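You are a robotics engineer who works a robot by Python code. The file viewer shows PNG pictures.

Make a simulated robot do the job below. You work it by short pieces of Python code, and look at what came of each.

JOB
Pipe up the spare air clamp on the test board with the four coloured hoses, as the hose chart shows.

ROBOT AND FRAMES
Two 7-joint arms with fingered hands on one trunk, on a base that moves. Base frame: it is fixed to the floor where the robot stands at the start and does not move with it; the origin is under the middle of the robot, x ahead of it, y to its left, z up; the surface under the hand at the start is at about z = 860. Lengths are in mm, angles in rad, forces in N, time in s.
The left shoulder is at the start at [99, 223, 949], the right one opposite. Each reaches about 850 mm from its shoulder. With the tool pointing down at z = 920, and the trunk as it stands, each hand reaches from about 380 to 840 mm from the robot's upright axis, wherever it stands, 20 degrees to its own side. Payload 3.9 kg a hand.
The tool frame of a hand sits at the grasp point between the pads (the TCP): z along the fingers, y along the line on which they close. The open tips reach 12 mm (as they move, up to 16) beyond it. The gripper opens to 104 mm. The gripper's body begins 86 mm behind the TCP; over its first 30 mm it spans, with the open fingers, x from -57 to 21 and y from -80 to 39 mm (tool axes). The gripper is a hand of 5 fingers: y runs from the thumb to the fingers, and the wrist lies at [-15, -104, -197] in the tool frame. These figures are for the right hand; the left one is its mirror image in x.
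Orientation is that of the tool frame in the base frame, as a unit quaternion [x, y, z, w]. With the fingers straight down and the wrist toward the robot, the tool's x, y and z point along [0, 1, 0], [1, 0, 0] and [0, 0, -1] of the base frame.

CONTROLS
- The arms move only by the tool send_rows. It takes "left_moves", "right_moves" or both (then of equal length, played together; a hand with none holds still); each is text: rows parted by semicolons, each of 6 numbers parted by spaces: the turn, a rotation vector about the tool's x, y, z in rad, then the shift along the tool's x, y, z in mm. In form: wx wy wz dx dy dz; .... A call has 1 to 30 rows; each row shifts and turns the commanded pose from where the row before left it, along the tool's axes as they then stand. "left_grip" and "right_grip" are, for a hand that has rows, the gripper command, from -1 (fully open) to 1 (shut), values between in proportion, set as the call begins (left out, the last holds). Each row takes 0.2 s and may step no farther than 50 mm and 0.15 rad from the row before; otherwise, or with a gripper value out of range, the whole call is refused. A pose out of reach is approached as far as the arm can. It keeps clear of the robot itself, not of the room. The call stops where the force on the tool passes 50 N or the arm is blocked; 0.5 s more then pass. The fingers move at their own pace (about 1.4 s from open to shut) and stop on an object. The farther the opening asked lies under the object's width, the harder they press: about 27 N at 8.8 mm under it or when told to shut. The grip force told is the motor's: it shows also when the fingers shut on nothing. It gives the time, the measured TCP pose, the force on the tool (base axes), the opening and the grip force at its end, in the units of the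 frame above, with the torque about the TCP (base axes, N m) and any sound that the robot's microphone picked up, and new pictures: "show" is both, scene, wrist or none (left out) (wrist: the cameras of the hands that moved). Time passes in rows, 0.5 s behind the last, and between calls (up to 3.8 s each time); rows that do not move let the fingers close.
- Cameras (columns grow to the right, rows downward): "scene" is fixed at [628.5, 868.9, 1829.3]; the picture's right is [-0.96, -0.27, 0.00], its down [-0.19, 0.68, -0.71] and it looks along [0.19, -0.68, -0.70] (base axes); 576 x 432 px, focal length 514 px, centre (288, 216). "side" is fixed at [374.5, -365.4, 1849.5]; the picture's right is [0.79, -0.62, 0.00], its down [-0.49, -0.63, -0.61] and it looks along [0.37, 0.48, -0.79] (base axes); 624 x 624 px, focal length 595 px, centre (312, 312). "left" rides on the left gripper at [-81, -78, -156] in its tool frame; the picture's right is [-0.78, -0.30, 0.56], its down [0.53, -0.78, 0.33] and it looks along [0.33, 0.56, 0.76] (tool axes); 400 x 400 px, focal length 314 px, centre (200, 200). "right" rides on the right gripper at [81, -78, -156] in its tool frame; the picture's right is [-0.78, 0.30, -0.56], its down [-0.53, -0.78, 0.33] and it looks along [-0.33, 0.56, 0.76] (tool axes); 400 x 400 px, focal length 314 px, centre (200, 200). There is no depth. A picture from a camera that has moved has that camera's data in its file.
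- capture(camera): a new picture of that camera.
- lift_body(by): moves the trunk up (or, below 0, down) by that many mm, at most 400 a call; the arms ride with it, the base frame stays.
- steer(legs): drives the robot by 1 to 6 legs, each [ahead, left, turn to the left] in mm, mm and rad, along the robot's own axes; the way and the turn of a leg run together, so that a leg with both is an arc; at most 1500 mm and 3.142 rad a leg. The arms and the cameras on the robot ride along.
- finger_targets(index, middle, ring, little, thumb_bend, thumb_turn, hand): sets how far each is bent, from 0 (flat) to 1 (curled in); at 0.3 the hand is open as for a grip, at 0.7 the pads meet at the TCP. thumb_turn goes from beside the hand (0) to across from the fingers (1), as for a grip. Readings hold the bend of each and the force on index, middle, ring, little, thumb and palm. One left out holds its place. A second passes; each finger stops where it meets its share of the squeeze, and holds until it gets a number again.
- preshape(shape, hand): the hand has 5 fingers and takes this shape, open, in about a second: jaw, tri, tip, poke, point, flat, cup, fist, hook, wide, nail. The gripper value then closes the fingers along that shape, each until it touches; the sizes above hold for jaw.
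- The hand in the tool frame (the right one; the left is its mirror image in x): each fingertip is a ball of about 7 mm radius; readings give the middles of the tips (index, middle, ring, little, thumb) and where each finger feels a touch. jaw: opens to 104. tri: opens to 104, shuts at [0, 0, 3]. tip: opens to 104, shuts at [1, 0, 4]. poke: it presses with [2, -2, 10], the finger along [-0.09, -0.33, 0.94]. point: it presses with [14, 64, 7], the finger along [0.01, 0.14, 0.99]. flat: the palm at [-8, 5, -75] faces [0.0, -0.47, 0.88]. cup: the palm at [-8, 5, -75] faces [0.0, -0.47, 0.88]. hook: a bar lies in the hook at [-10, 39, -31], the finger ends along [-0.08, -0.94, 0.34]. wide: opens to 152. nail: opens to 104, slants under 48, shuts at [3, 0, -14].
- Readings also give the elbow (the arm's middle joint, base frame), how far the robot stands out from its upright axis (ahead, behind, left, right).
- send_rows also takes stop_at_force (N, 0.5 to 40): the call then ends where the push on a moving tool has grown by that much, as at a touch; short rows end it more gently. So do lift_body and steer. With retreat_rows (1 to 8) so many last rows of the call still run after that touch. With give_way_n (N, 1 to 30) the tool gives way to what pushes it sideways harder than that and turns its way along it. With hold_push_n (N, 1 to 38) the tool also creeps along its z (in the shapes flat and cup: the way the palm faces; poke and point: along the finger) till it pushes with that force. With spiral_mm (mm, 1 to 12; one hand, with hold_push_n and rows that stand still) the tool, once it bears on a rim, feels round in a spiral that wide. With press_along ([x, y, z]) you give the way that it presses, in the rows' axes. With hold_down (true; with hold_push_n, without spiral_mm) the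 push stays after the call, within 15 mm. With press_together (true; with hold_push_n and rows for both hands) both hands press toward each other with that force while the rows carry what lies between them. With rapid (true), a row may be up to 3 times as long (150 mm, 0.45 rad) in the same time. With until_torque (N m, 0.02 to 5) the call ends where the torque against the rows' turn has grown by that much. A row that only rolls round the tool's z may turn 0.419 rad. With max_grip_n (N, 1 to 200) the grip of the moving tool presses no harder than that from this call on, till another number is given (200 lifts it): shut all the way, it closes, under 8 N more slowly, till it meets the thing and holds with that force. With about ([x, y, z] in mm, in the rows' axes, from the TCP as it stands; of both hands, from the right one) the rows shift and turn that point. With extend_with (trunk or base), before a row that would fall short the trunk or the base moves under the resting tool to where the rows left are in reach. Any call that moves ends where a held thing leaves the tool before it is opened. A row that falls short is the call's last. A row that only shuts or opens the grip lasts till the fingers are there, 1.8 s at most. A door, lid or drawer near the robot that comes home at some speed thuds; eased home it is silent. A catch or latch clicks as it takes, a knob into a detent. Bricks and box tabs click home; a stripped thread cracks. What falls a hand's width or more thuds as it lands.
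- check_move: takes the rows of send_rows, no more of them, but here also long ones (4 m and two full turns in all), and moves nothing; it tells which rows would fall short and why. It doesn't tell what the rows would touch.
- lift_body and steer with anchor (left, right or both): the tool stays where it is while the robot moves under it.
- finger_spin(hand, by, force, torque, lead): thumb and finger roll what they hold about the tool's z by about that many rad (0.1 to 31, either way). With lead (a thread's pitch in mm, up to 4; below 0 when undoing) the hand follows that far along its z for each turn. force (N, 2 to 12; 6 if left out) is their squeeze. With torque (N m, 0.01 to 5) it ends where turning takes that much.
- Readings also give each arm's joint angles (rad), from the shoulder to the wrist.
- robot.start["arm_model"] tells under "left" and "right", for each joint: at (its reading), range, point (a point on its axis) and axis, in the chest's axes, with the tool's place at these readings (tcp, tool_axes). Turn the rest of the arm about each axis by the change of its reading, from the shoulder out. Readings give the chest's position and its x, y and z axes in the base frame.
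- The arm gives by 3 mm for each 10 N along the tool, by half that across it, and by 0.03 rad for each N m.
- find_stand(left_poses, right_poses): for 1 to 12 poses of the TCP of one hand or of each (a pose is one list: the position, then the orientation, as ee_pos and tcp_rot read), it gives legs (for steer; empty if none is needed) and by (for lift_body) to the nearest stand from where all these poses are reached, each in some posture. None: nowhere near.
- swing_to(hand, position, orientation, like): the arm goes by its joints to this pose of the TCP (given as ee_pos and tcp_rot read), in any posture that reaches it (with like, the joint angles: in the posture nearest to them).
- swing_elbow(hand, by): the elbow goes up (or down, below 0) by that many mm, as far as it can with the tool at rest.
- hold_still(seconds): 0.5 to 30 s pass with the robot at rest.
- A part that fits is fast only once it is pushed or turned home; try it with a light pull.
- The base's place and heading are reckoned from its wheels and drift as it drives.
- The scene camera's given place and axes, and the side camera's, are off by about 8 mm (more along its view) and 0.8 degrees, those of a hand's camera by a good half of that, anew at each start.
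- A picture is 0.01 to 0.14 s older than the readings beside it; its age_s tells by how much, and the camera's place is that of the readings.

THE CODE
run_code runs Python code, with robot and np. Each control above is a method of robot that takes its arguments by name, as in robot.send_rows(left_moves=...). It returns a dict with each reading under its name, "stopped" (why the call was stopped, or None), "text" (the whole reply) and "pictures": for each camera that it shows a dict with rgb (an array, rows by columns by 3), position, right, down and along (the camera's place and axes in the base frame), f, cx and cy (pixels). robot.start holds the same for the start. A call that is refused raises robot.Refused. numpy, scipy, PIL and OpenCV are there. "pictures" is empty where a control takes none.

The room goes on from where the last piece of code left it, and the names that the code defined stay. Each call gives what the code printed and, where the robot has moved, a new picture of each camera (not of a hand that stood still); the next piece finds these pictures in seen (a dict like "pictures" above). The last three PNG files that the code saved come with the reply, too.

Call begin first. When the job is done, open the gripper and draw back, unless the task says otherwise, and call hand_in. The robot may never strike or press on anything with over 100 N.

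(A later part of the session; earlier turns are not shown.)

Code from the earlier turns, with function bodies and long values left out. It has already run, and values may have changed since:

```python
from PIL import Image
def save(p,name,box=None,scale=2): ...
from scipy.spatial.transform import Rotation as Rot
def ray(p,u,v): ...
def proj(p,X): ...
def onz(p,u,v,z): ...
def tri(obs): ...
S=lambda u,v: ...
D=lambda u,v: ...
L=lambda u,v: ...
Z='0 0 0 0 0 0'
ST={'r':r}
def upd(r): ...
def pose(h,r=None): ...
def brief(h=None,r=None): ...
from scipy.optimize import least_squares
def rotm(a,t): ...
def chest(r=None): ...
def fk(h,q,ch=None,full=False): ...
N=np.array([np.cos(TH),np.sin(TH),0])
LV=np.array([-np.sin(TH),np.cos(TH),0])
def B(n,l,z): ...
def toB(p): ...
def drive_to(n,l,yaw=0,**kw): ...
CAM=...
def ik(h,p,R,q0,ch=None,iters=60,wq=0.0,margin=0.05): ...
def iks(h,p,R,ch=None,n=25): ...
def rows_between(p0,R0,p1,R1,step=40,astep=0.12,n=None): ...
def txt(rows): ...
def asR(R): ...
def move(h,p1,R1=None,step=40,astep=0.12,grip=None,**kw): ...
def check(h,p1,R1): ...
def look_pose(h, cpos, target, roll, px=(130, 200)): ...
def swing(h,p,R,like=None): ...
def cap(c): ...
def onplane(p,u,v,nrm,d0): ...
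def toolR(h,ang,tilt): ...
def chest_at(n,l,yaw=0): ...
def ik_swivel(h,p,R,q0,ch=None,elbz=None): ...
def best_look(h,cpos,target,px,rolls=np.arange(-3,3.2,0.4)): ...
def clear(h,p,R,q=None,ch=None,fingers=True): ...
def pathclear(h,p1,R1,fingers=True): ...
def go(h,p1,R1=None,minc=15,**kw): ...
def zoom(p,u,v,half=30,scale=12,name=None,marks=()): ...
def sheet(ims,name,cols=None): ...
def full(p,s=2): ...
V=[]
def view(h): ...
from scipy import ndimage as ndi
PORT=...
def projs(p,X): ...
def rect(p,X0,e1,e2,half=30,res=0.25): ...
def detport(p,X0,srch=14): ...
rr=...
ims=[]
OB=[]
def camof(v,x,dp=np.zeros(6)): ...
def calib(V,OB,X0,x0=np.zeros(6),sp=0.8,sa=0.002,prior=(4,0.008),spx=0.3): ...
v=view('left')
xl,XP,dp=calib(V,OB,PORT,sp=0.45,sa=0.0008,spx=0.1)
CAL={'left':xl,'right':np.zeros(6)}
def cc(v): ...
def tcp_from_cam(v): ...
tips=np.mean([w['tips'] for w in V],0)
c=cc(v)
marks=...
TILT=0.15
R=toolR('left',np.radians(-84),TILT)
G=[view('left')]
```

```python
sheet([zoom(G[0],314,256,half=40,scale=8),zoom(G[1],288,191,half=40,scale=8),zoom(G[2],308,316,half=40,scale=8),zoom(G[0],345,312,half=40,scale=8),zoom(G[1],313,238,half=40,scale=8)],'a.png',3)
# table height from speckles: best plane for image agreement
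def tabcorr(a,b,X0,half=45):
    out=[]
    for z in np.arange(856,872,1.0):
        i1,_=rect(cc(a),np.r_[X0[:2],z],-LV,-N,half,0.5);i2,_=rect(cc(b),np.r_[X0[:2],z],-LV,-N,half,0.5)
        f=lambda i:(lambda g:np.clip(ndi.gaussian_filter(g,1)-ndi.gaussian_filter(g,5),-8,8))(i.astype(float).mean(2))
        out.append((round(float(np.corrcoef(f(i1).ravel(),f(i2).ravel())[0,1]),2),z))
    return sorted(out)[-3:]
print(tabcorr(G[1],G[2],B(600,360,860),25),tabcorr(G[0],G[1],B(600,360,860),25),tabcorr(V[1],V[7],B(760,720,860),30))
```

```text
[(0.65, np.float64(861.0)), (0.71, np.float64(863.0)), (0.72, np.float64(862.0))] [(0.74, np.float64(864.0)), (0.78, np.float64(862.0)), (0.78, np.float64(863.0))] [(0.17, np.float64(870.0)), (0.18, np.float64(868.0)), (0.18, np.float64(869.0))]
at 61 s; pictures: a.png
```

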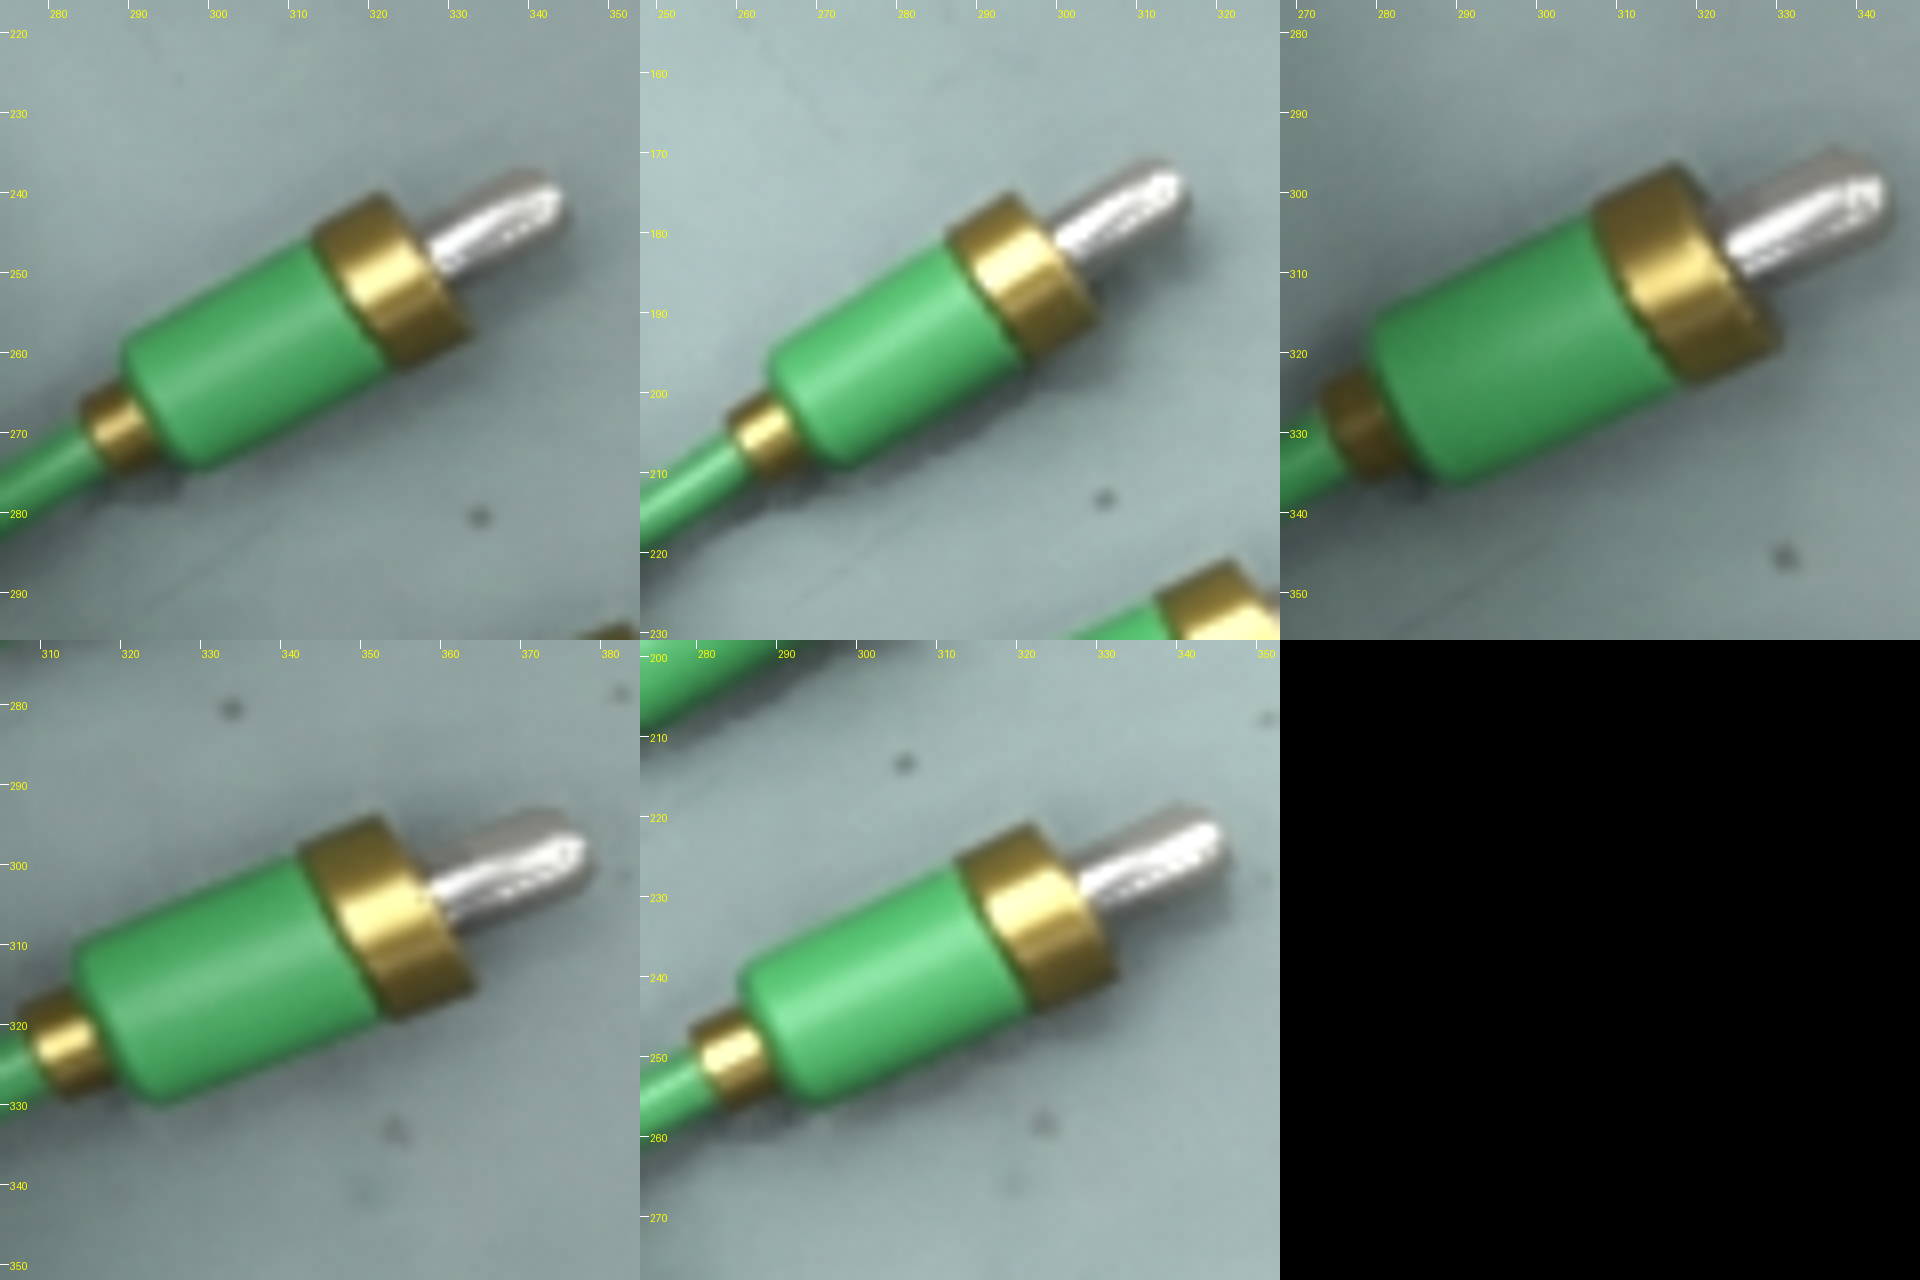

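```python
F={'tip':[(345.5,241.3),(316.5,173.5),(344.5,299.5)],'cf':[(327.2,248.8),(299.9,183),(324.2,307.5)],'cr':[(318.5,253.8),(291.5,188.2),(313,312.8)],'sr':[(294.5,267),(269.2,202.2),(284.8,326.5)],'fr':[(286.8,271),(261.2,207),(276,330)]}
FX={}
for k,o in F.items():
    X,e=tri([(cc(G[i]),*o[i]) for i in range(3)]);FX[k]=X;print(k,toB(X),e,np.linalg.norm(X-FX['tip']))
print('speck',toB(tri([(cc(G[0]),334,280.5),(cc(G[1]),306,213.5),(cc(G[2]),331.2,345.6)])[0]))
c=cc(G[2]);z=870
def w(a,b):
    o,d=ray(c,*a);o,d2=ray(c,*b);return np.linalg.norm(d-d2)*np.linalg.norm(FX['cr']-o)
print('collar',w((317.5,296),(331,319)),'sleeve',w((306.5,302.3),(318.5,324)),'nip',w((330,297),(335,308.5)),'fer',w((273,324),(279,336)))
im,g=rect(c,FX['cr'],-LV,-N,35,0.1);Image.fromarray(im).save('a.png')
```

```text
tip [549.63 353.83 874.87] [0.5, 0.2, 0.4] 0.0
cf [549.33 367.23 872.3 ] [0.2, 0.1, 0.2] 13.654025505666063
cr [548.15 374.55 872.16] [0.2, 0.1, 0.2] 20.95332124508818
sr [545.28 394.47 870.79] [0.2, 0.4, 0.4] 41.07867416992424
fr [545.04 401.39 868.78] [0.3, 0.1, 0.2] 48.167290146822
speck [528.62 372.39 862.35]
collar 15.082434900702035 sleeve 14.13637466971128 nip 7.157926274297626 fer 7.754641901208006
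at 61 s; pictures: a.png
```

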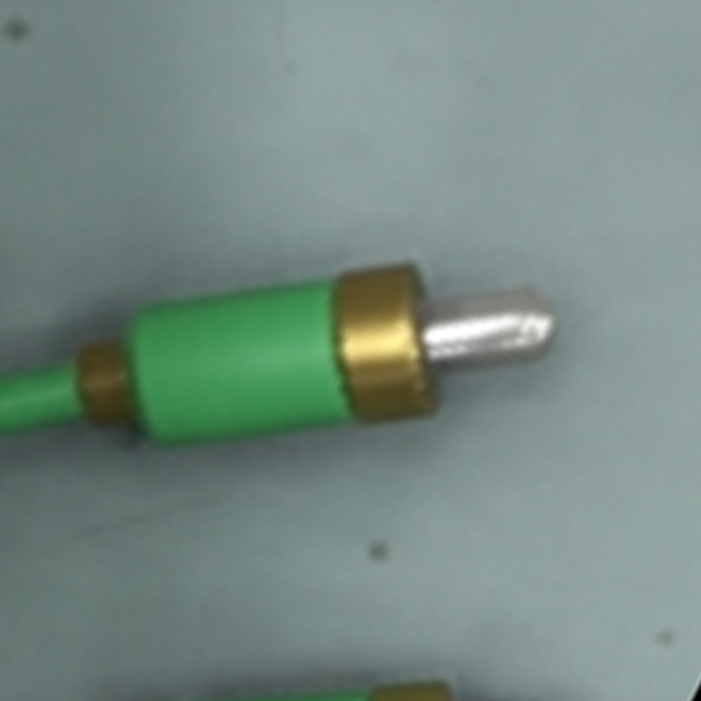

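```python
def rel(h,d,**kw):
    # shift by d (base frame) from the commanded pose
    p,R=pose(h);step=kw.pop('step',40);grip=kw.pop('grip',None)
    n=max(1,int(np.ceil(np.linalg.norm(d)/step)));row=np.r_[0,0,0,R.inv().apply(np.array(d,float)/n)]
    a={h+'_moves':txt([row]*n)}
    if grip is not None:a[h+'_grip']=grip
    r=upd(robot.send_rows(**a,**kw))
    if r['stopped']:print('STOPPED',r['stopped'])
    return r
def hb(h):
    r=ST['r'];p,R=pose(h)
    print(h,'B',toB(p),'F',toB(np.array(r.get(h+'_mean force',r[h+'_force']))),'w',r[h+'_gripper_width'],'gf',r[h+'_grip_force'],'ff',r[h+'_finger forces'],[l for l in r['text'].split('\n') if 'sound' in l.lower() or 'heard' in l.lower()])
def bestpose(v):
    p,R=tcp_from_cam(v);return 0.7*p+0.3*v['tp'],R
ax=FX['cf']-FX['fr'];ang=np.arctan2(ax@LV,ax@N);print(np.degrees(ang))
Pg=B(546.9,384.2,875.5);R=toolR('left',ang,TILT)
go('left',Pg+[0,0,22],R,grip=0.57,minc=5)
v=view('left');pp,_=bestpose(v);print(toB(pp),toB(v['tp']));hb('left')
c=cc(v)
zoom(v,215,265,half=60,scale=8,name='a.png',marks=[tuple(proj(c,FX[k])) for k in FX])
```

```text
-82.83958142121254
[546.15 382.83 896.97] [545.1  383.27 897.6 ]
left B [545.1  383.27 897.6 ] F [ 0.71 -0.15  0.1 ] w 20.0 gf 0.0 ff [0.0, 0.0, 0.0, 0.1, 0.0, 0.0] []
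at 62 s; pictures: scene, left, side, a.png
```

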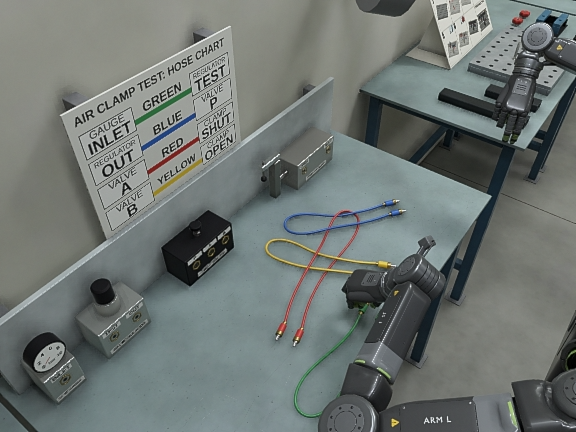

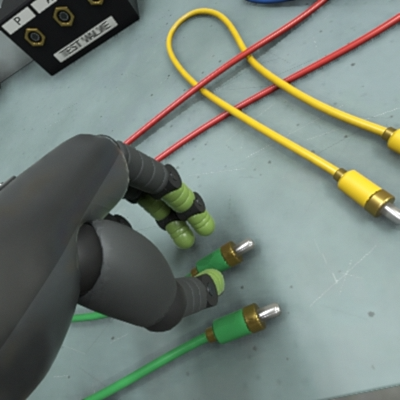

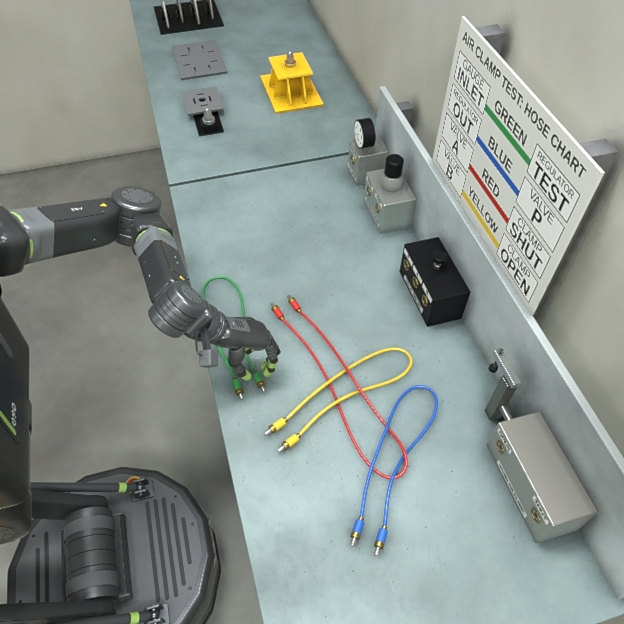

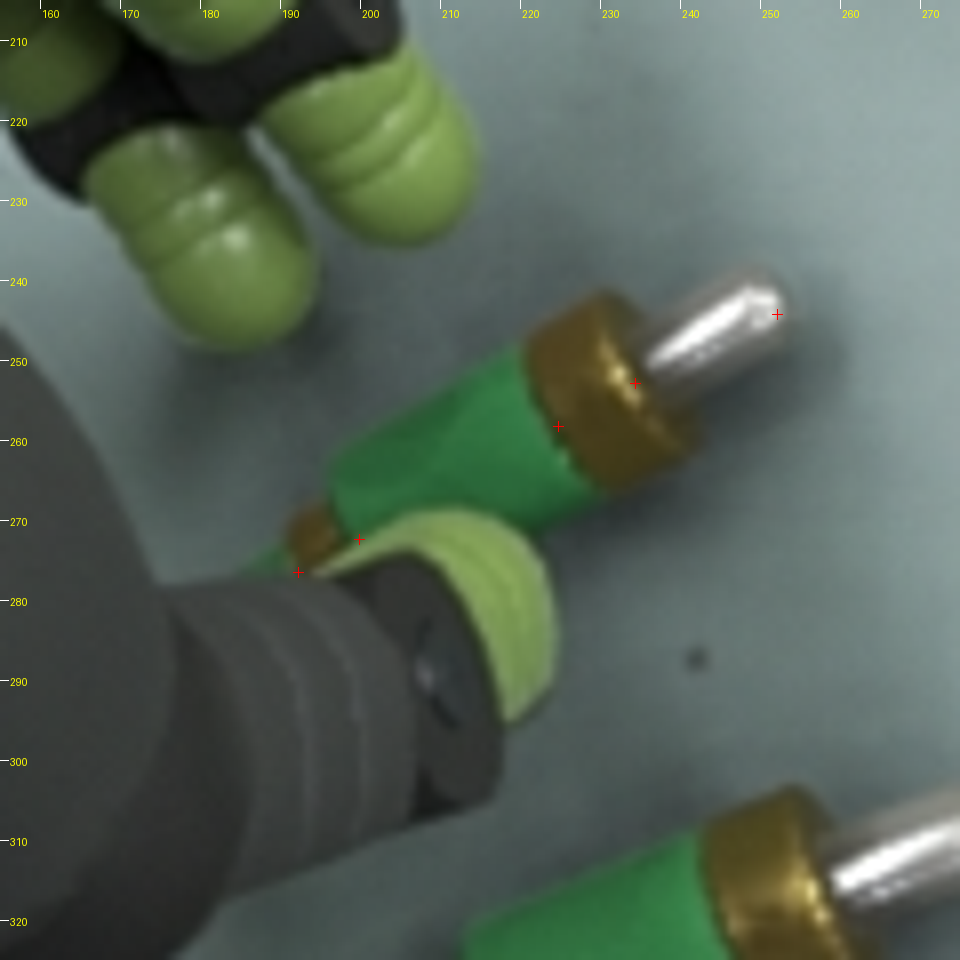

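```python
d=Pg-pp
rel('left',[d[0],d[1],-10])
rel('left',[0,0,-15],step=1.5,stop_at_force=2.0);hb('left')
v=view('left');pp,_=bestpose(v);print(toB(pp));print(ST['r']['text'])
zoom(v,215,265,half=60,scale=8,name='a.png')
```

```text
left B [547.17 384.53 873.3 ] F [0.15 1.24 2.7 ] w 19.9 gf 0.0 ff [0.0, 1.7, 0.0, 0.0, 0.0, 0.1] []
[547.86 383.17 873.24]
time: 64.7
left_ee_pos: [650.9, 153.6, 873.3]
left_tcp_rot: [0.79, 0.609, -0.058, 0.046]
left_force: [0.6, 1.1, 2.7]
left_wrist_torque: [0.0, -0.02, -0.02]
left_gripper_width: 19.9
left_grip_force: 0.0
left_shape: tri
left_bend: [0.61, 0.61, 0.95, 0.96, 0.62, 1.0]
left_finger forces: [0.0, 1.7, 0.0, 0.0, 0.0, 0.1]
left_fingertips: [[-8.8, 18.0, 4.8], [8.4, 17.4, 4.4], [25.4, -7.7, -55.4], [35.9, -8.7, -61.1], [0.3, -18.8, 2.9]]
left_touch: [-, [12.8, 15.9, 11.1], -, -, -]
left_joint angles: [1.066, 0.555, -1.33, 2.075, 0.49, -1.571, 1.557]
left_elbow: [615.9, 520.1, 1027.8]
right_ee_pos: [378.3, -303.1, 1080.2]
right_tcp_rot: [0.105, 0.994, 0.001, 0.0]
right_force: [-0.5, 0.1, 0.1]
right_wrist_torque: [0.03, -0.01, 0.04]
right_gripper_width: 26.3
right_grip_force: 0.1
right_shape: tri
right_bend: [0.6, 0.6, 0.95, 0.96, 0.6, 1.0]
right_finger forces: [0.0, 0.0, 0.0, 0.0, 0.0, 0.1]
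right_fingertips: [[9.0, 19.6, 4.3], [-9.1, 20.0, 3.9], [-25.4, -7.0, -54.6], [-35.7, -8.4, -61.6], [0.0, -21.5, 3.6]]
right_joint angles: [2.393, 1.323, -2.225, 1.321, -0.778, 1.827, 1.478]
right_elbow: [108.5, -261.5, 1231.6]
left joints allow a turn about the tool's z of: [4.189, -1.571]
trunk travel left (down, up): [-289.0, 102.0]
robot x, y, heading: [220.9, 269.0, -0.387]
stands out: [497.0, 374.0, 446.0, 629.0]
chest position: [203.7, 276.0, 1174.4]
chest axes: [[0.9245, -0.379, -0.0406], [0.3794, 0.9252, 0.0017], [0.0369, -0.0169, 0.9992]]
at 65 s; pictures: scene, left, side, a.png
```

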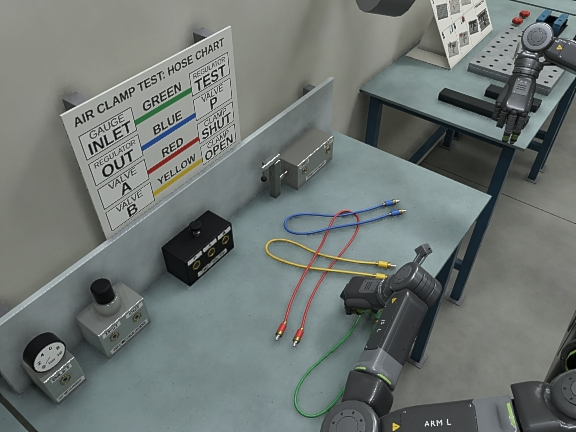

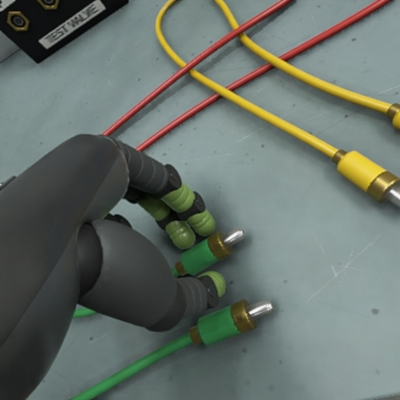

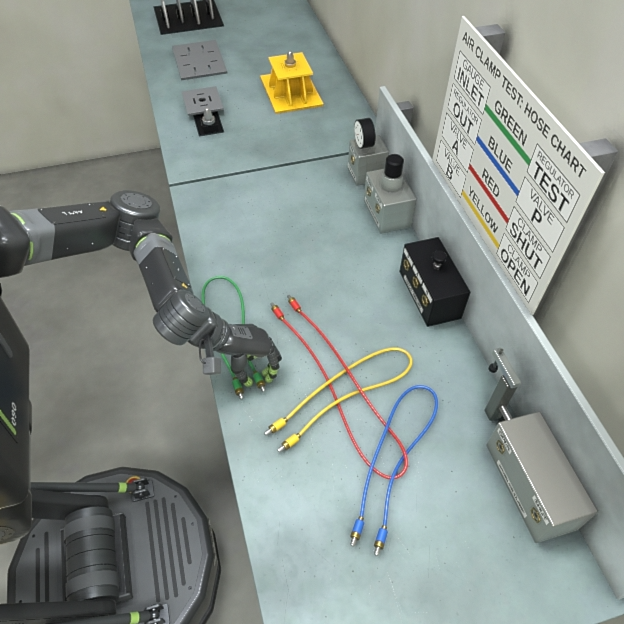

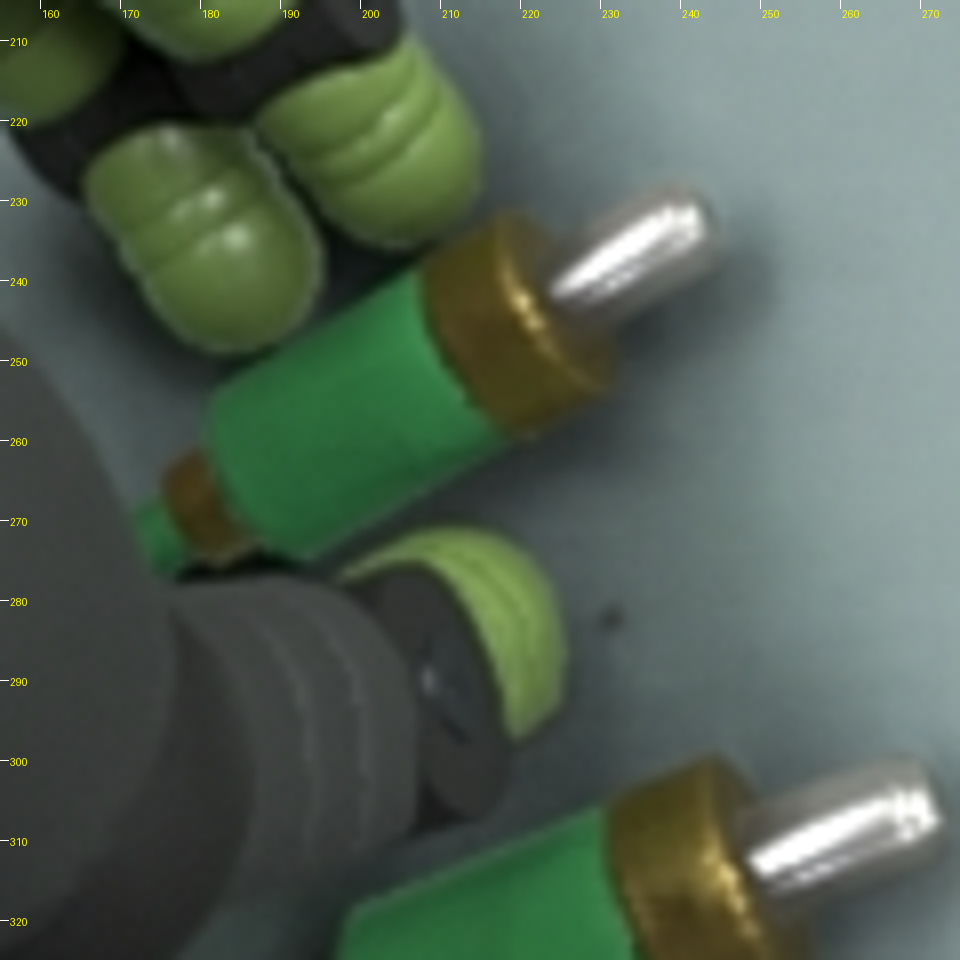

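```python
rel('left',[0,0,1.2])
r=upd(robot.send_rows(left_moves=';'.join([Z]*4),left_grip=1.0));hb('left');print(r['left_fingertips'],r.get('left_touch'))
v1=view('left')
rel('left',[0,0,40],step=8);hb('left');print(ST['r']['left_fingertips'],ST['r'].get('left_touch'))
v2=view('left')
sheet([zoom(v1,215,255,half=50,scale=8),zoom(v2,215,255,half=50,scale=8)],'a.png')
```

```text
left B [546.65 385.83 873.1 ] F [0.28 0.09 0.45] w 6.6 gf 27.0 ff [14.5, 12.4, 0.0, 0.1, 25.2, 0.0] []
[[-8.4, 10.5, 3.5], [9.0, 11.5, 4.3], [23.7, -7.1, -63.3], [36.0, -8.2, -69.1], [-0.2, -12.1, 2.8]] [[-9.1, 5.8, 3.7], [10.0, 7.1, 4.1], None, None, [0.3, -7.8, 4.1]]
left B [546.8  385.46 914.9 ] F [ 0.61  0.35 -0.3 ] w 6.6 gf 27.1 ff [14.5, 12.2, 0.0, 0.0, 24.9, 0.0] []
[[-8.4, 10.5, 3.5], [9.0, 11.5, 4.3], [25.3, -5.4, -65.4], [36.9, -6.1, -70.8], [-0.2, -12.1, 2.8]] [[-9.1, 6.3, 4.2], [10.2, 8.0, 4.1], None, None, [0.0, -8.1, 4.5]]
at 68 s; pictures: scene, left, side, a.png
```

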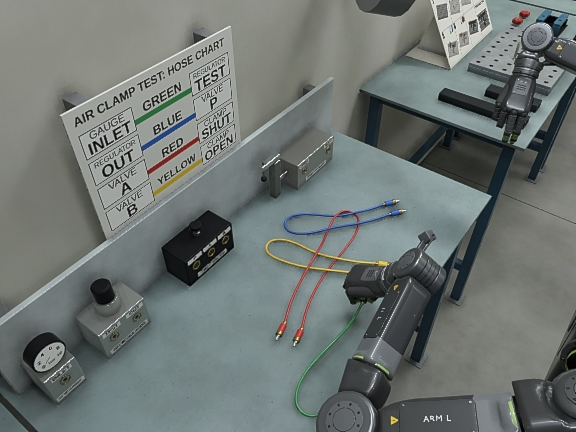

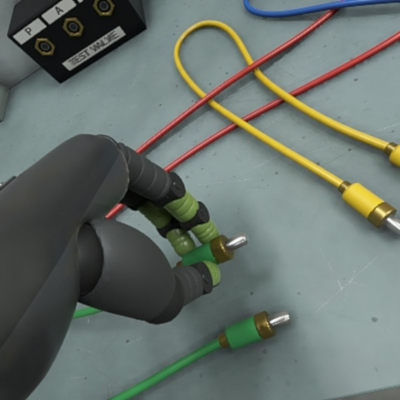

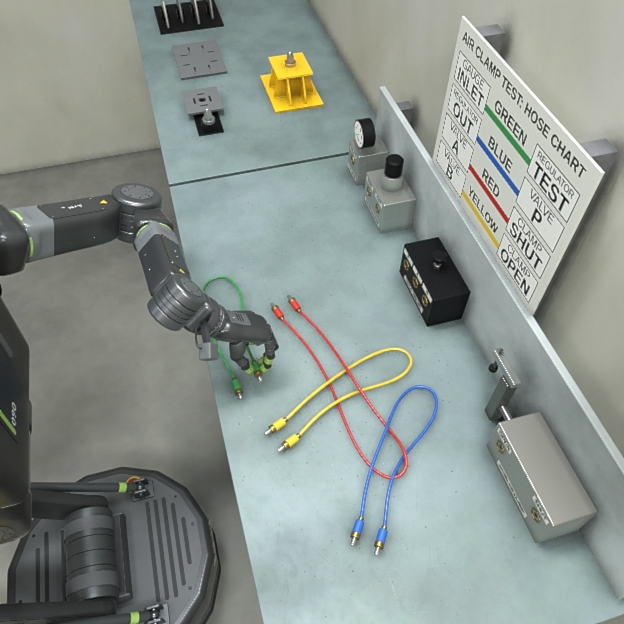

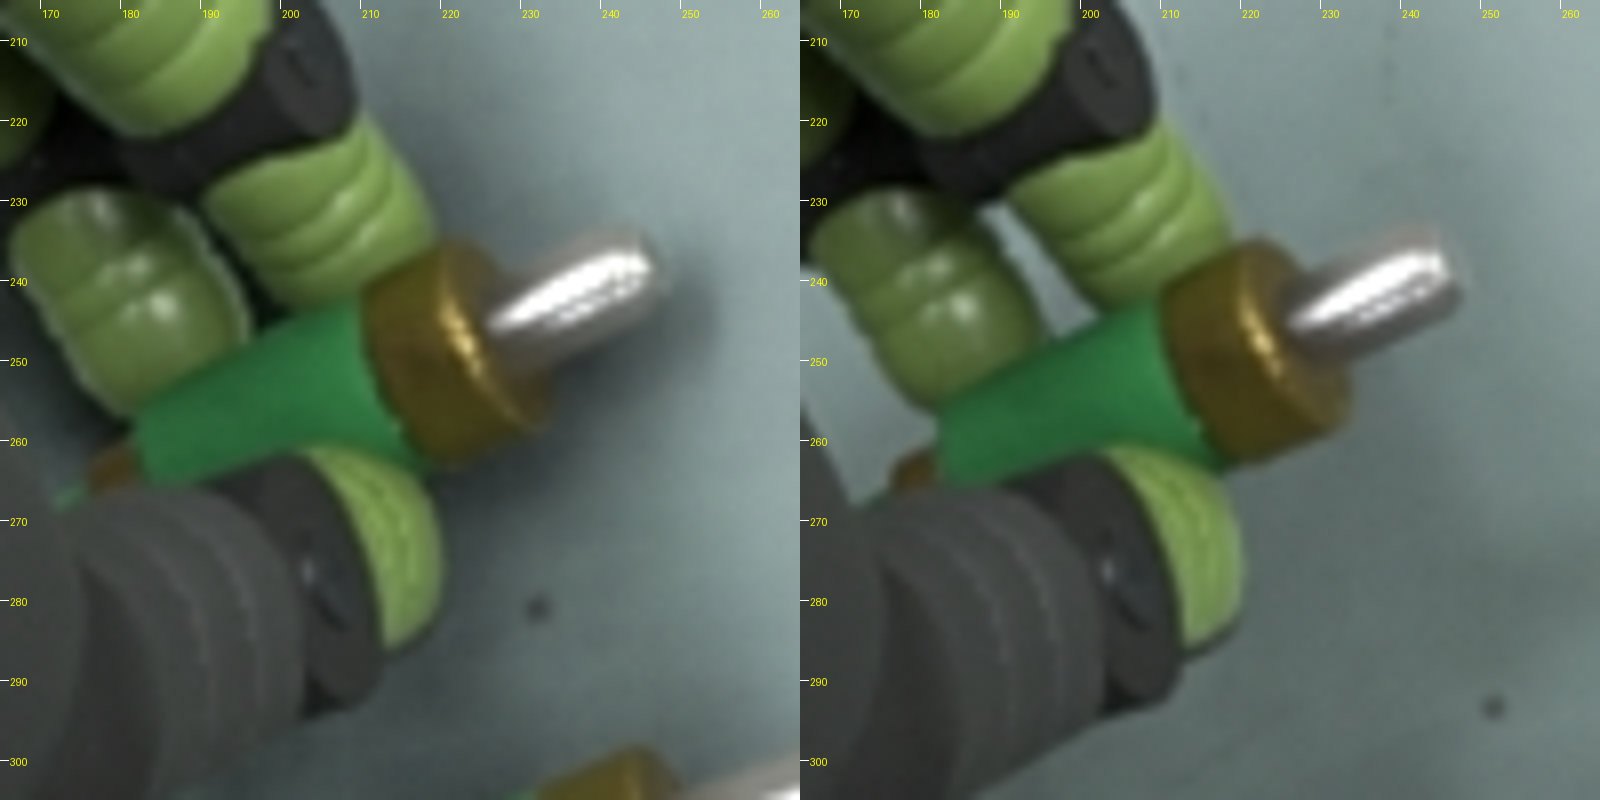

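```python
go('left',B(610,520,965),toolR('left',np.radians(-60),TILT),step=20,astep=0.08);hb('left')
drive_to(250,580);hb('left');brief()
print(check('left',B(885,903,918),toolR('left',0,TILT)))
```

```text
left B [610.38 519.38 964.3 ] F [ 0.45 -1.11 -0.2 ] w 6.6 gf 27.3 ff [14.4, 12.0, 0.0, 0.0, 25.0, 0.0] []
left B [751.46 766.42 963.7 ] F [-0.32  1.06 -1.1 ] w 6.8 gf 26.9 ff [15.0, 11.5, 0.0, 0.0, 25.1, 0.0] []
left p [982.5 432.2 963.7] F [0.1, 1.1, -1.1] T [-0.02, 0.04, 0.04] w 6.8 gf 26.9 q [ 1.21  0.76 -1.13  2.    0.71 -1.72  1.59] elb [843.7, 757.8, 1085.8]
right p [ 600.7 -128.6 1080.5] F [-0.4, 0.5, 0.1] T [-0.02, -0.01, 0.02] w 26.3 gf 0.1 q [ 2.39  1.32 -2.23  1.32 -0.78  1.83  1.47] elb [332.8, -87.9, 1229.2]
  t 73.2 stopped None base [443.2, 445.3, -0.387] chest [427.1, 452.8, 1174.6] []
every row is in reach
left fingertips at the last pose, as now bent (base frame): [[1170.0, 514.0, 916.0], [1153.0, 522.0, 914.0], [1123.0, 517.0, 979.0], [1111.0, 521.0, 982.0], [1153.0, 497.0, 915.0]]
at 73 s; pictures: scene, right, left, side
```

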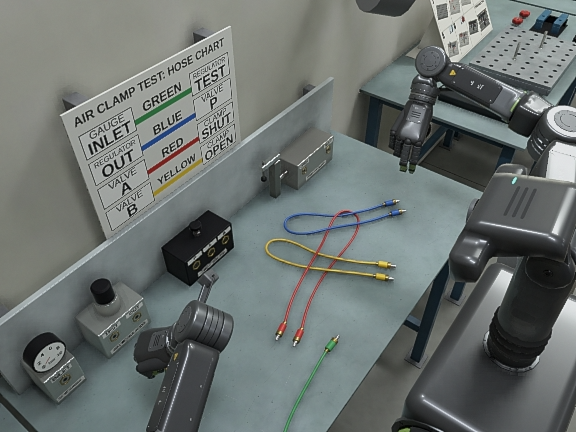

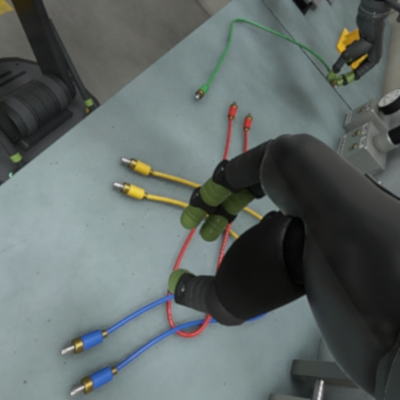

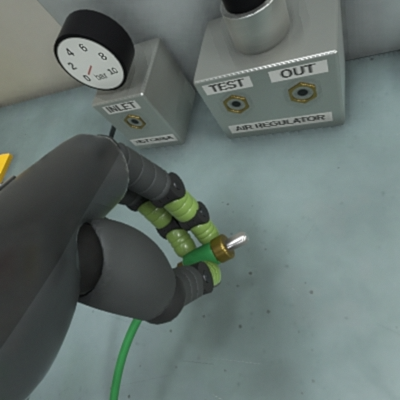

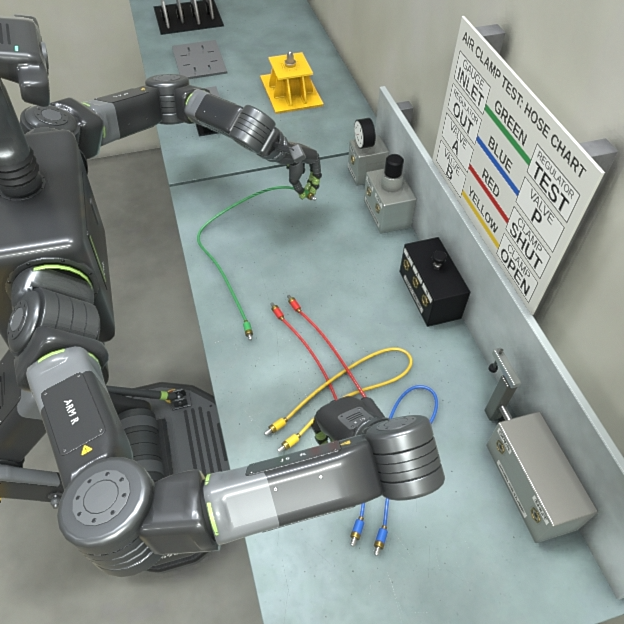

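```python
PL={'INLET':916.0,'TEST':796.0,'OUT':736.0}
ZP=913.7
def ports_in(v,keys,srch=28,thr=0.9):
    c=cc(v);out={}
    for k in keys:
        d=detport(c,PORT[k],srch)
        if d and d[1]>thr: out[k]=(onz(c,*d[0],ZP),d[0],d[1]);print(k,toB(out[k][0]),round(d[1],3))
    return out
v=view('left');o=ports_in(v,['INLET','TEST','OUT'])
for k in o:PORT[k]=o[k][0]
dirl=PORT['INLET']-PORT['OUT'];dirl/=np.linalg.norm(dirl);print(toB(dirl))
for k,l in (('P',555),('A',505),('B',455),('OPEN',126),('SHUT',6)):PORT[k]=PORT['OUT']+dirl*(l-736)
best_look('right',B(700,400,1100),B(908,490,914),(120,130))
```

```text
INLET [909.52 899.48 913.7 ] 0.98
TEST [908.8 779.5 913.7] 0.988
OUT [908.66 719.77 913.7 ] 0.983
[0. 1. 0.]
-3.0 tcp [ 854.28  504.22 1051.85] wrist [ 671.84  470.11 1176.82] 0.57 [ 1.69  0.57 -1.66  1.8  -2.29  0.99  1.82] elb [ 549.12  193.43 1193.88]
-1.8 tcp [ 881.55  412.05 1037.75] wrist [ 731.84  382.03 1201.35] 0.42 [ 1.06  0.41 -0.59  1.59 -2.44  1.4   2.17] elb [ 532.51  234.54 1026.97]
-1.0 tcp [855.27 373.46 989.69] wrist [ 726.05  316.97 1163.41] 0.33 [ 0.84  0.31 -0.21  1.62 -2.54  1.48  2.65] elb [501.88 258.65 967.86]
-0.6 tcp [832.9  371.84 963.89] wrist [ 708.54  298.4  1134.79] 0.05 [ 0.73 -0.01  0.18  1.69 -2.81  1.63  2.67] elb [488.99 354.3  933.4 ]
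0.6 tcp [770.37 434.87 924.46] wrist [ 631.6   325.9  1062.06] 0.31 [ 0.42  0.41 -0.23  1.96 -2.55  1.31 -1.95] elb [394.79 230.13 898.82]
1.4 tcp [763.25 497.62 946.86] wrist [ 600.08  394.41 1059.97] 0.21 [ 0.73  0.72 -0.89  2.07 -2.65  1.11 -0.49] elb [436.92 150.91 982.6 ]
1.8 tcp [773.7  520.76 969.75] wrist [ 599.19  429.41 1075.9 ] 0.05 [ 0.5   0.32 -0.52  2.07 -2.81  1.38 -0.45] elb [419.12 261.67 898.88]
2.2 tcp [791.78 533.18 995.97] wrist [ 608.83  457.54 1100.38] 0.22 [ 1.09  0.62 -1.2   2.03 -2.64  1.21  0.58] elb [ 507.28  178.11 1041.14]
2.6 tcp [ 814.63  532.9  1021.39] wrist [ 627.58  474.28 1129.43] 0.33 [ 2.03  0.44 -2.23  1.96 -2.52  0.76  1.76] elb [ 544.98  228.42 1286.33]
3.0 tcp [ 838.65  519.97 1042.  ] wrist [ 652.61  476.99 1158.65] 0.18 [ 0.94  0.32 -0.75  1.87 -2.68  1.46  0.98] elb [519.92 264.62 987.8 ]
at 73 s; pictures: none, as the robot has not moved
```

```python
VR=[]
plan=[((690,380,1100),(908,490,914),-3.0,(120,130)),((690,420,1100),(908,490,914),-2.2,(110,130)),((680,460,1110),(908,490,914),-1.6,(110,130)),((760,400,1170),(908,490,914),-3.0,(110,130)),
((680,330,1080),(908,490,914),2.5,(120,130)),((660,400,1090),(908,490,914),1.9,(120,120)),((720,290,1110),(908,490,914),1.6,(120,120))]
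for cp,tg,roll,px in plan:
    p,R=look_pose('right',B(*cp),B(*tg),roll,px)
    c=pathclear('right',p,R);t=check('right',p,R).split('\n')[0]
    print(toB(p),c,t)
    if c[0]<25 or 'every row' not in t: continue
    go('right',p,R);VR.append(view('right'));print(VR[-1]['q'],toB(np.array(ST['r']['right_elbow'])))
sheet([full(v,1.2) for v in VR],'a.png',4);hb('left')
```

```text
[ 839.32  493.86 1058.51] (115, 'h0', 'vknob') every row is in reach
[2.014, 0.579, -2.079, 1.902, -2.33, 0.716, 2.093] [ 527.07  190.99 1278.7 ]
[ 875.23  449.06 1057.28] (94, 'h0', 'vknob') every row is in reach
[1.927, 0.59, -1.89, 1.689, -2.114, 0.833, 2.616] [ 536.54  190.48 1252.5 ]
[ 851.97  410.87 1039.35] (94, 'h0', 'vknob') every row is in reach
[1.405, 0.634, -1.18, 1.728, -2.377, 1.312, 3.021] [ 538.62  180.43 1122.9 ]
[ 876.97  517.78 1072.9 ] (98, 'h0', 'vknob') every row is in reach
STOPPED stopped in row 9 (left hand): the held thing left the tool; the commanded pose is now the measured one
off by [-12.48 -57.05 -17.7 ] 0.9317670939067615
[1.506, 0.574, -1.281, 1.665, -2.159, 1.196, 2.225] [ 550.52  193.49 1150.  ]
[ 768.22  489.66 1019.1 ] (87, 'h2', 'table') every row is in reach
[1.513, 0.932, -1.735, 2.173, -2.733, 0.7, 1.136] [ 473.56  105.91 1148.8 ]
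[753.42 528.19 981.27] (58, 'h2', 'table') right hand would fall short: row 5 (row 5: joint 5 at its end (1 is at the shoulder); short by 3.0 mm and 0.017 rad; another posture of the arm reaches the last pose; with extend_with the robot looks for a place from which the rows are in reach)
[739.63 426.95 976.43] (65, 'h3', 'table') every row is in reach
[2.063, 0.99, -2.525, 1.962, -2.339, -0.03, -0.145] [ 440.53   91.28 1246.  ]
left B [752.08 766.24 963.1 ] F [-0.61  0.19 -0.2 ] w 0.0 gf 27.4 ff [0.0, 0.0, 0.0, 0.0, 0.0, 0.0] []
at 90 s; pictures: scene, right, left, side, a.png
```

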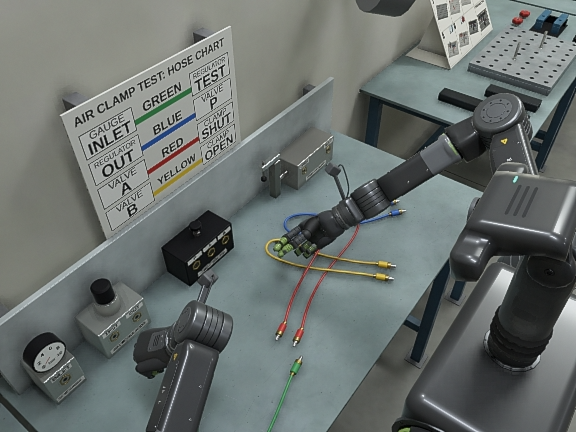

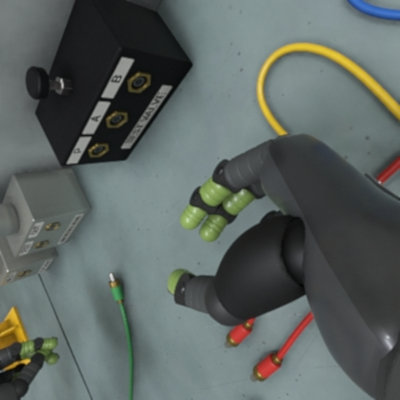

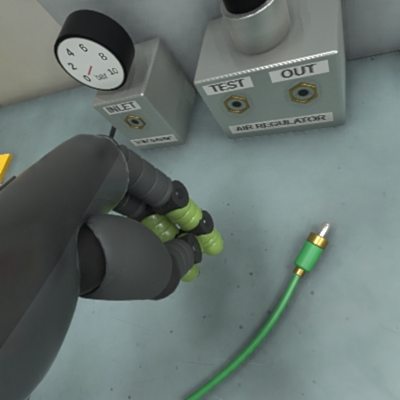

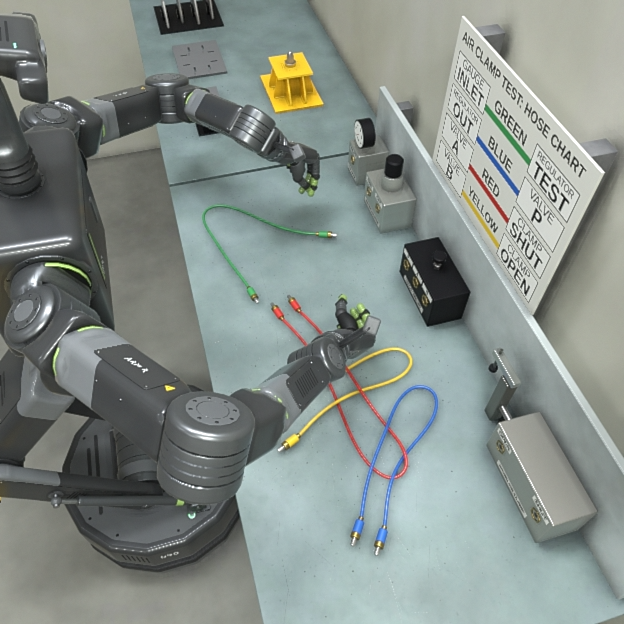

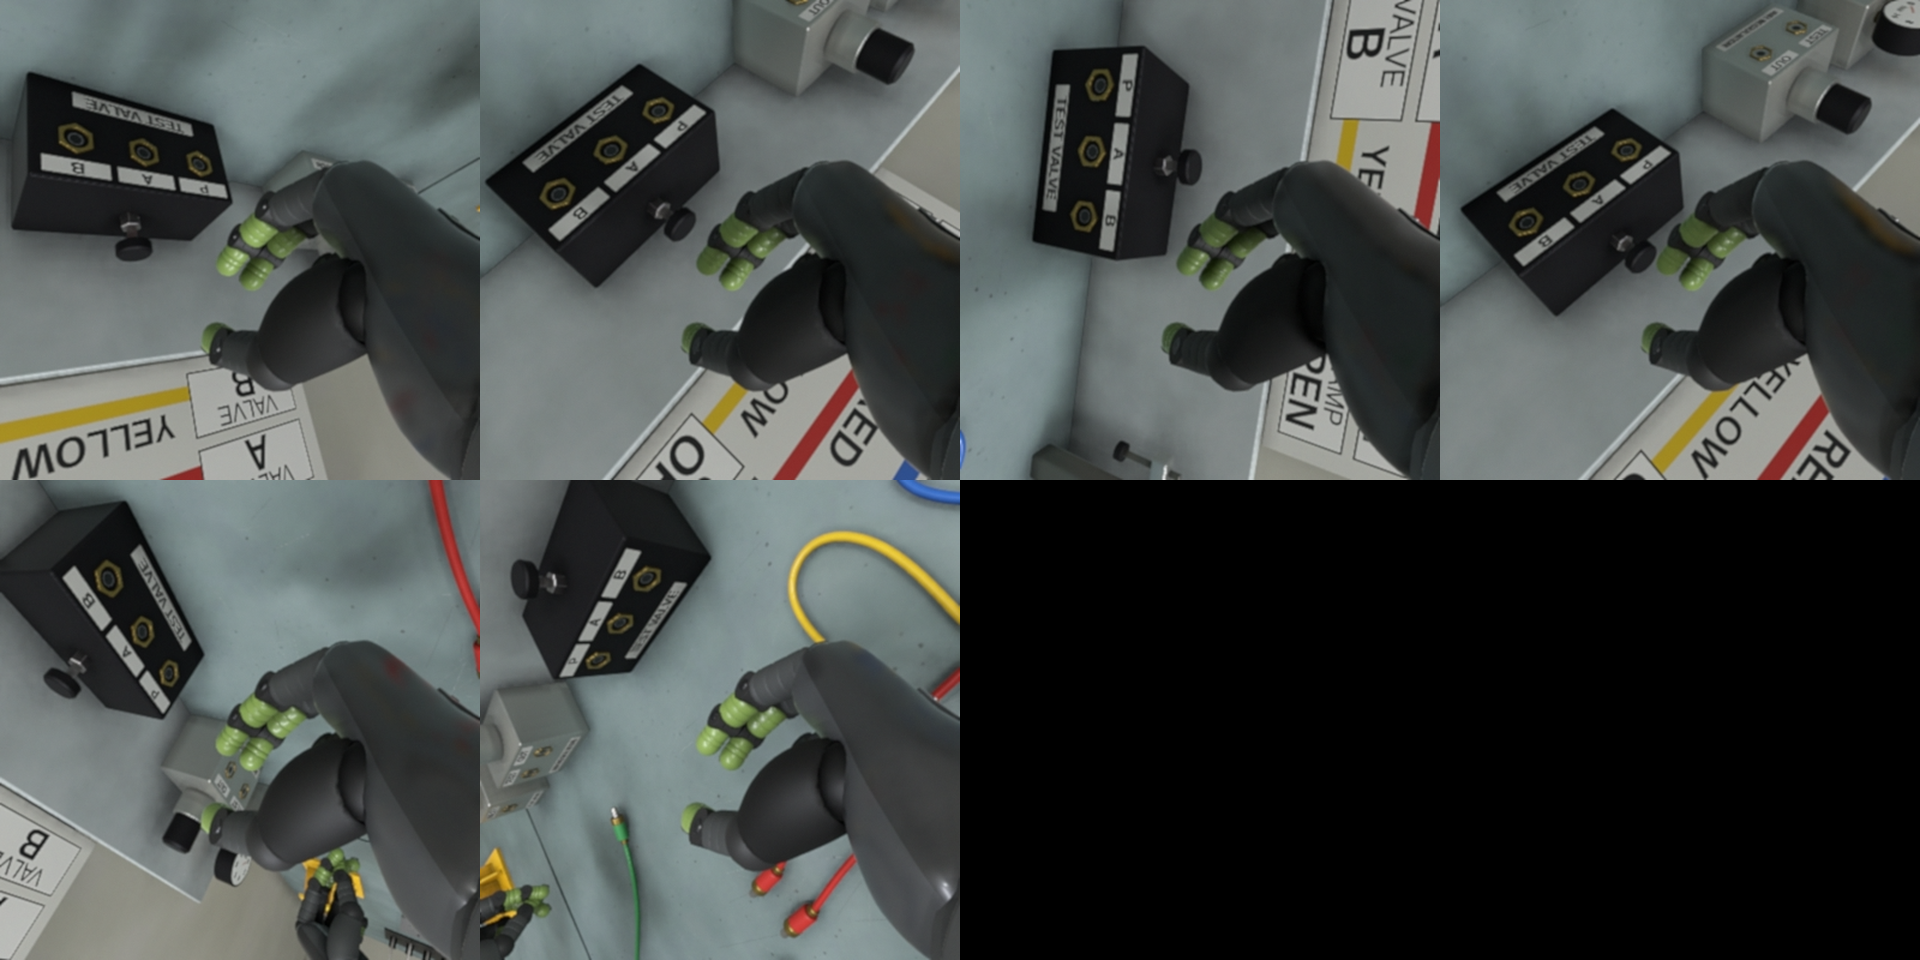

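```python
ims=[]
for i,v in enumerate(VR):
    for k in ('P','A','B'):
        uv=proj(v,PORT[k]);d=detport(v,PORT[k],srch=12)
        ims.append(zoom(v,*uv,half=22,scale=6,marks=[tuple(uv)+('blue',)]+([tuple(d[0])] if d else [])));print(i,k,d)
sheet(ims,'a.png',6)
```

```text
0 P (array([173.97, 148.34]), 0.5047602653503418)
0 A (array([127.35, 139.88]), 0.49968892335891724)
0 B (array([ 70.51, 129.33]), 0.48536577820777893)
1 P (array([153.48, 103.41]), 0.5260028839111328)
1 A (array([113.26, 137.67]), 0.5223598480224609)
1 B (array([ 68.86, 175.5 ]), 0.5263303518295288)
2 P (array([127.79,  78.28]), 0.5093013048171997)
2 A (array([121.04, 134.64]), 0.5250557065010071)
2 B (array([113.93, 190.27]), 0.517979621887207)
3 P (array([158.22, 135.61]), 0.5314551591873169)
3 A (array([118.58, 165.21]), 0.5447288155555725)
3 B (array([ 74.03, 198.47]), 0.5216831564903259)
4 P (array([142.52, 165.26]), 0.5412308573722839)
4 A (array([120.61, 131.72]), 0.5034427046775818)
4 B (array([91.63, 76.74]), 0.4528442323207855)
5 P (array([ 95.81, 153.07]), 0.6540008187294006)
5 A (array([113.92, 123.29]), 0.6080817580223083)
5 B (array([135.66,  86.72]), 0.5260230302810669)
at 90 s; pictures: a.png
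```

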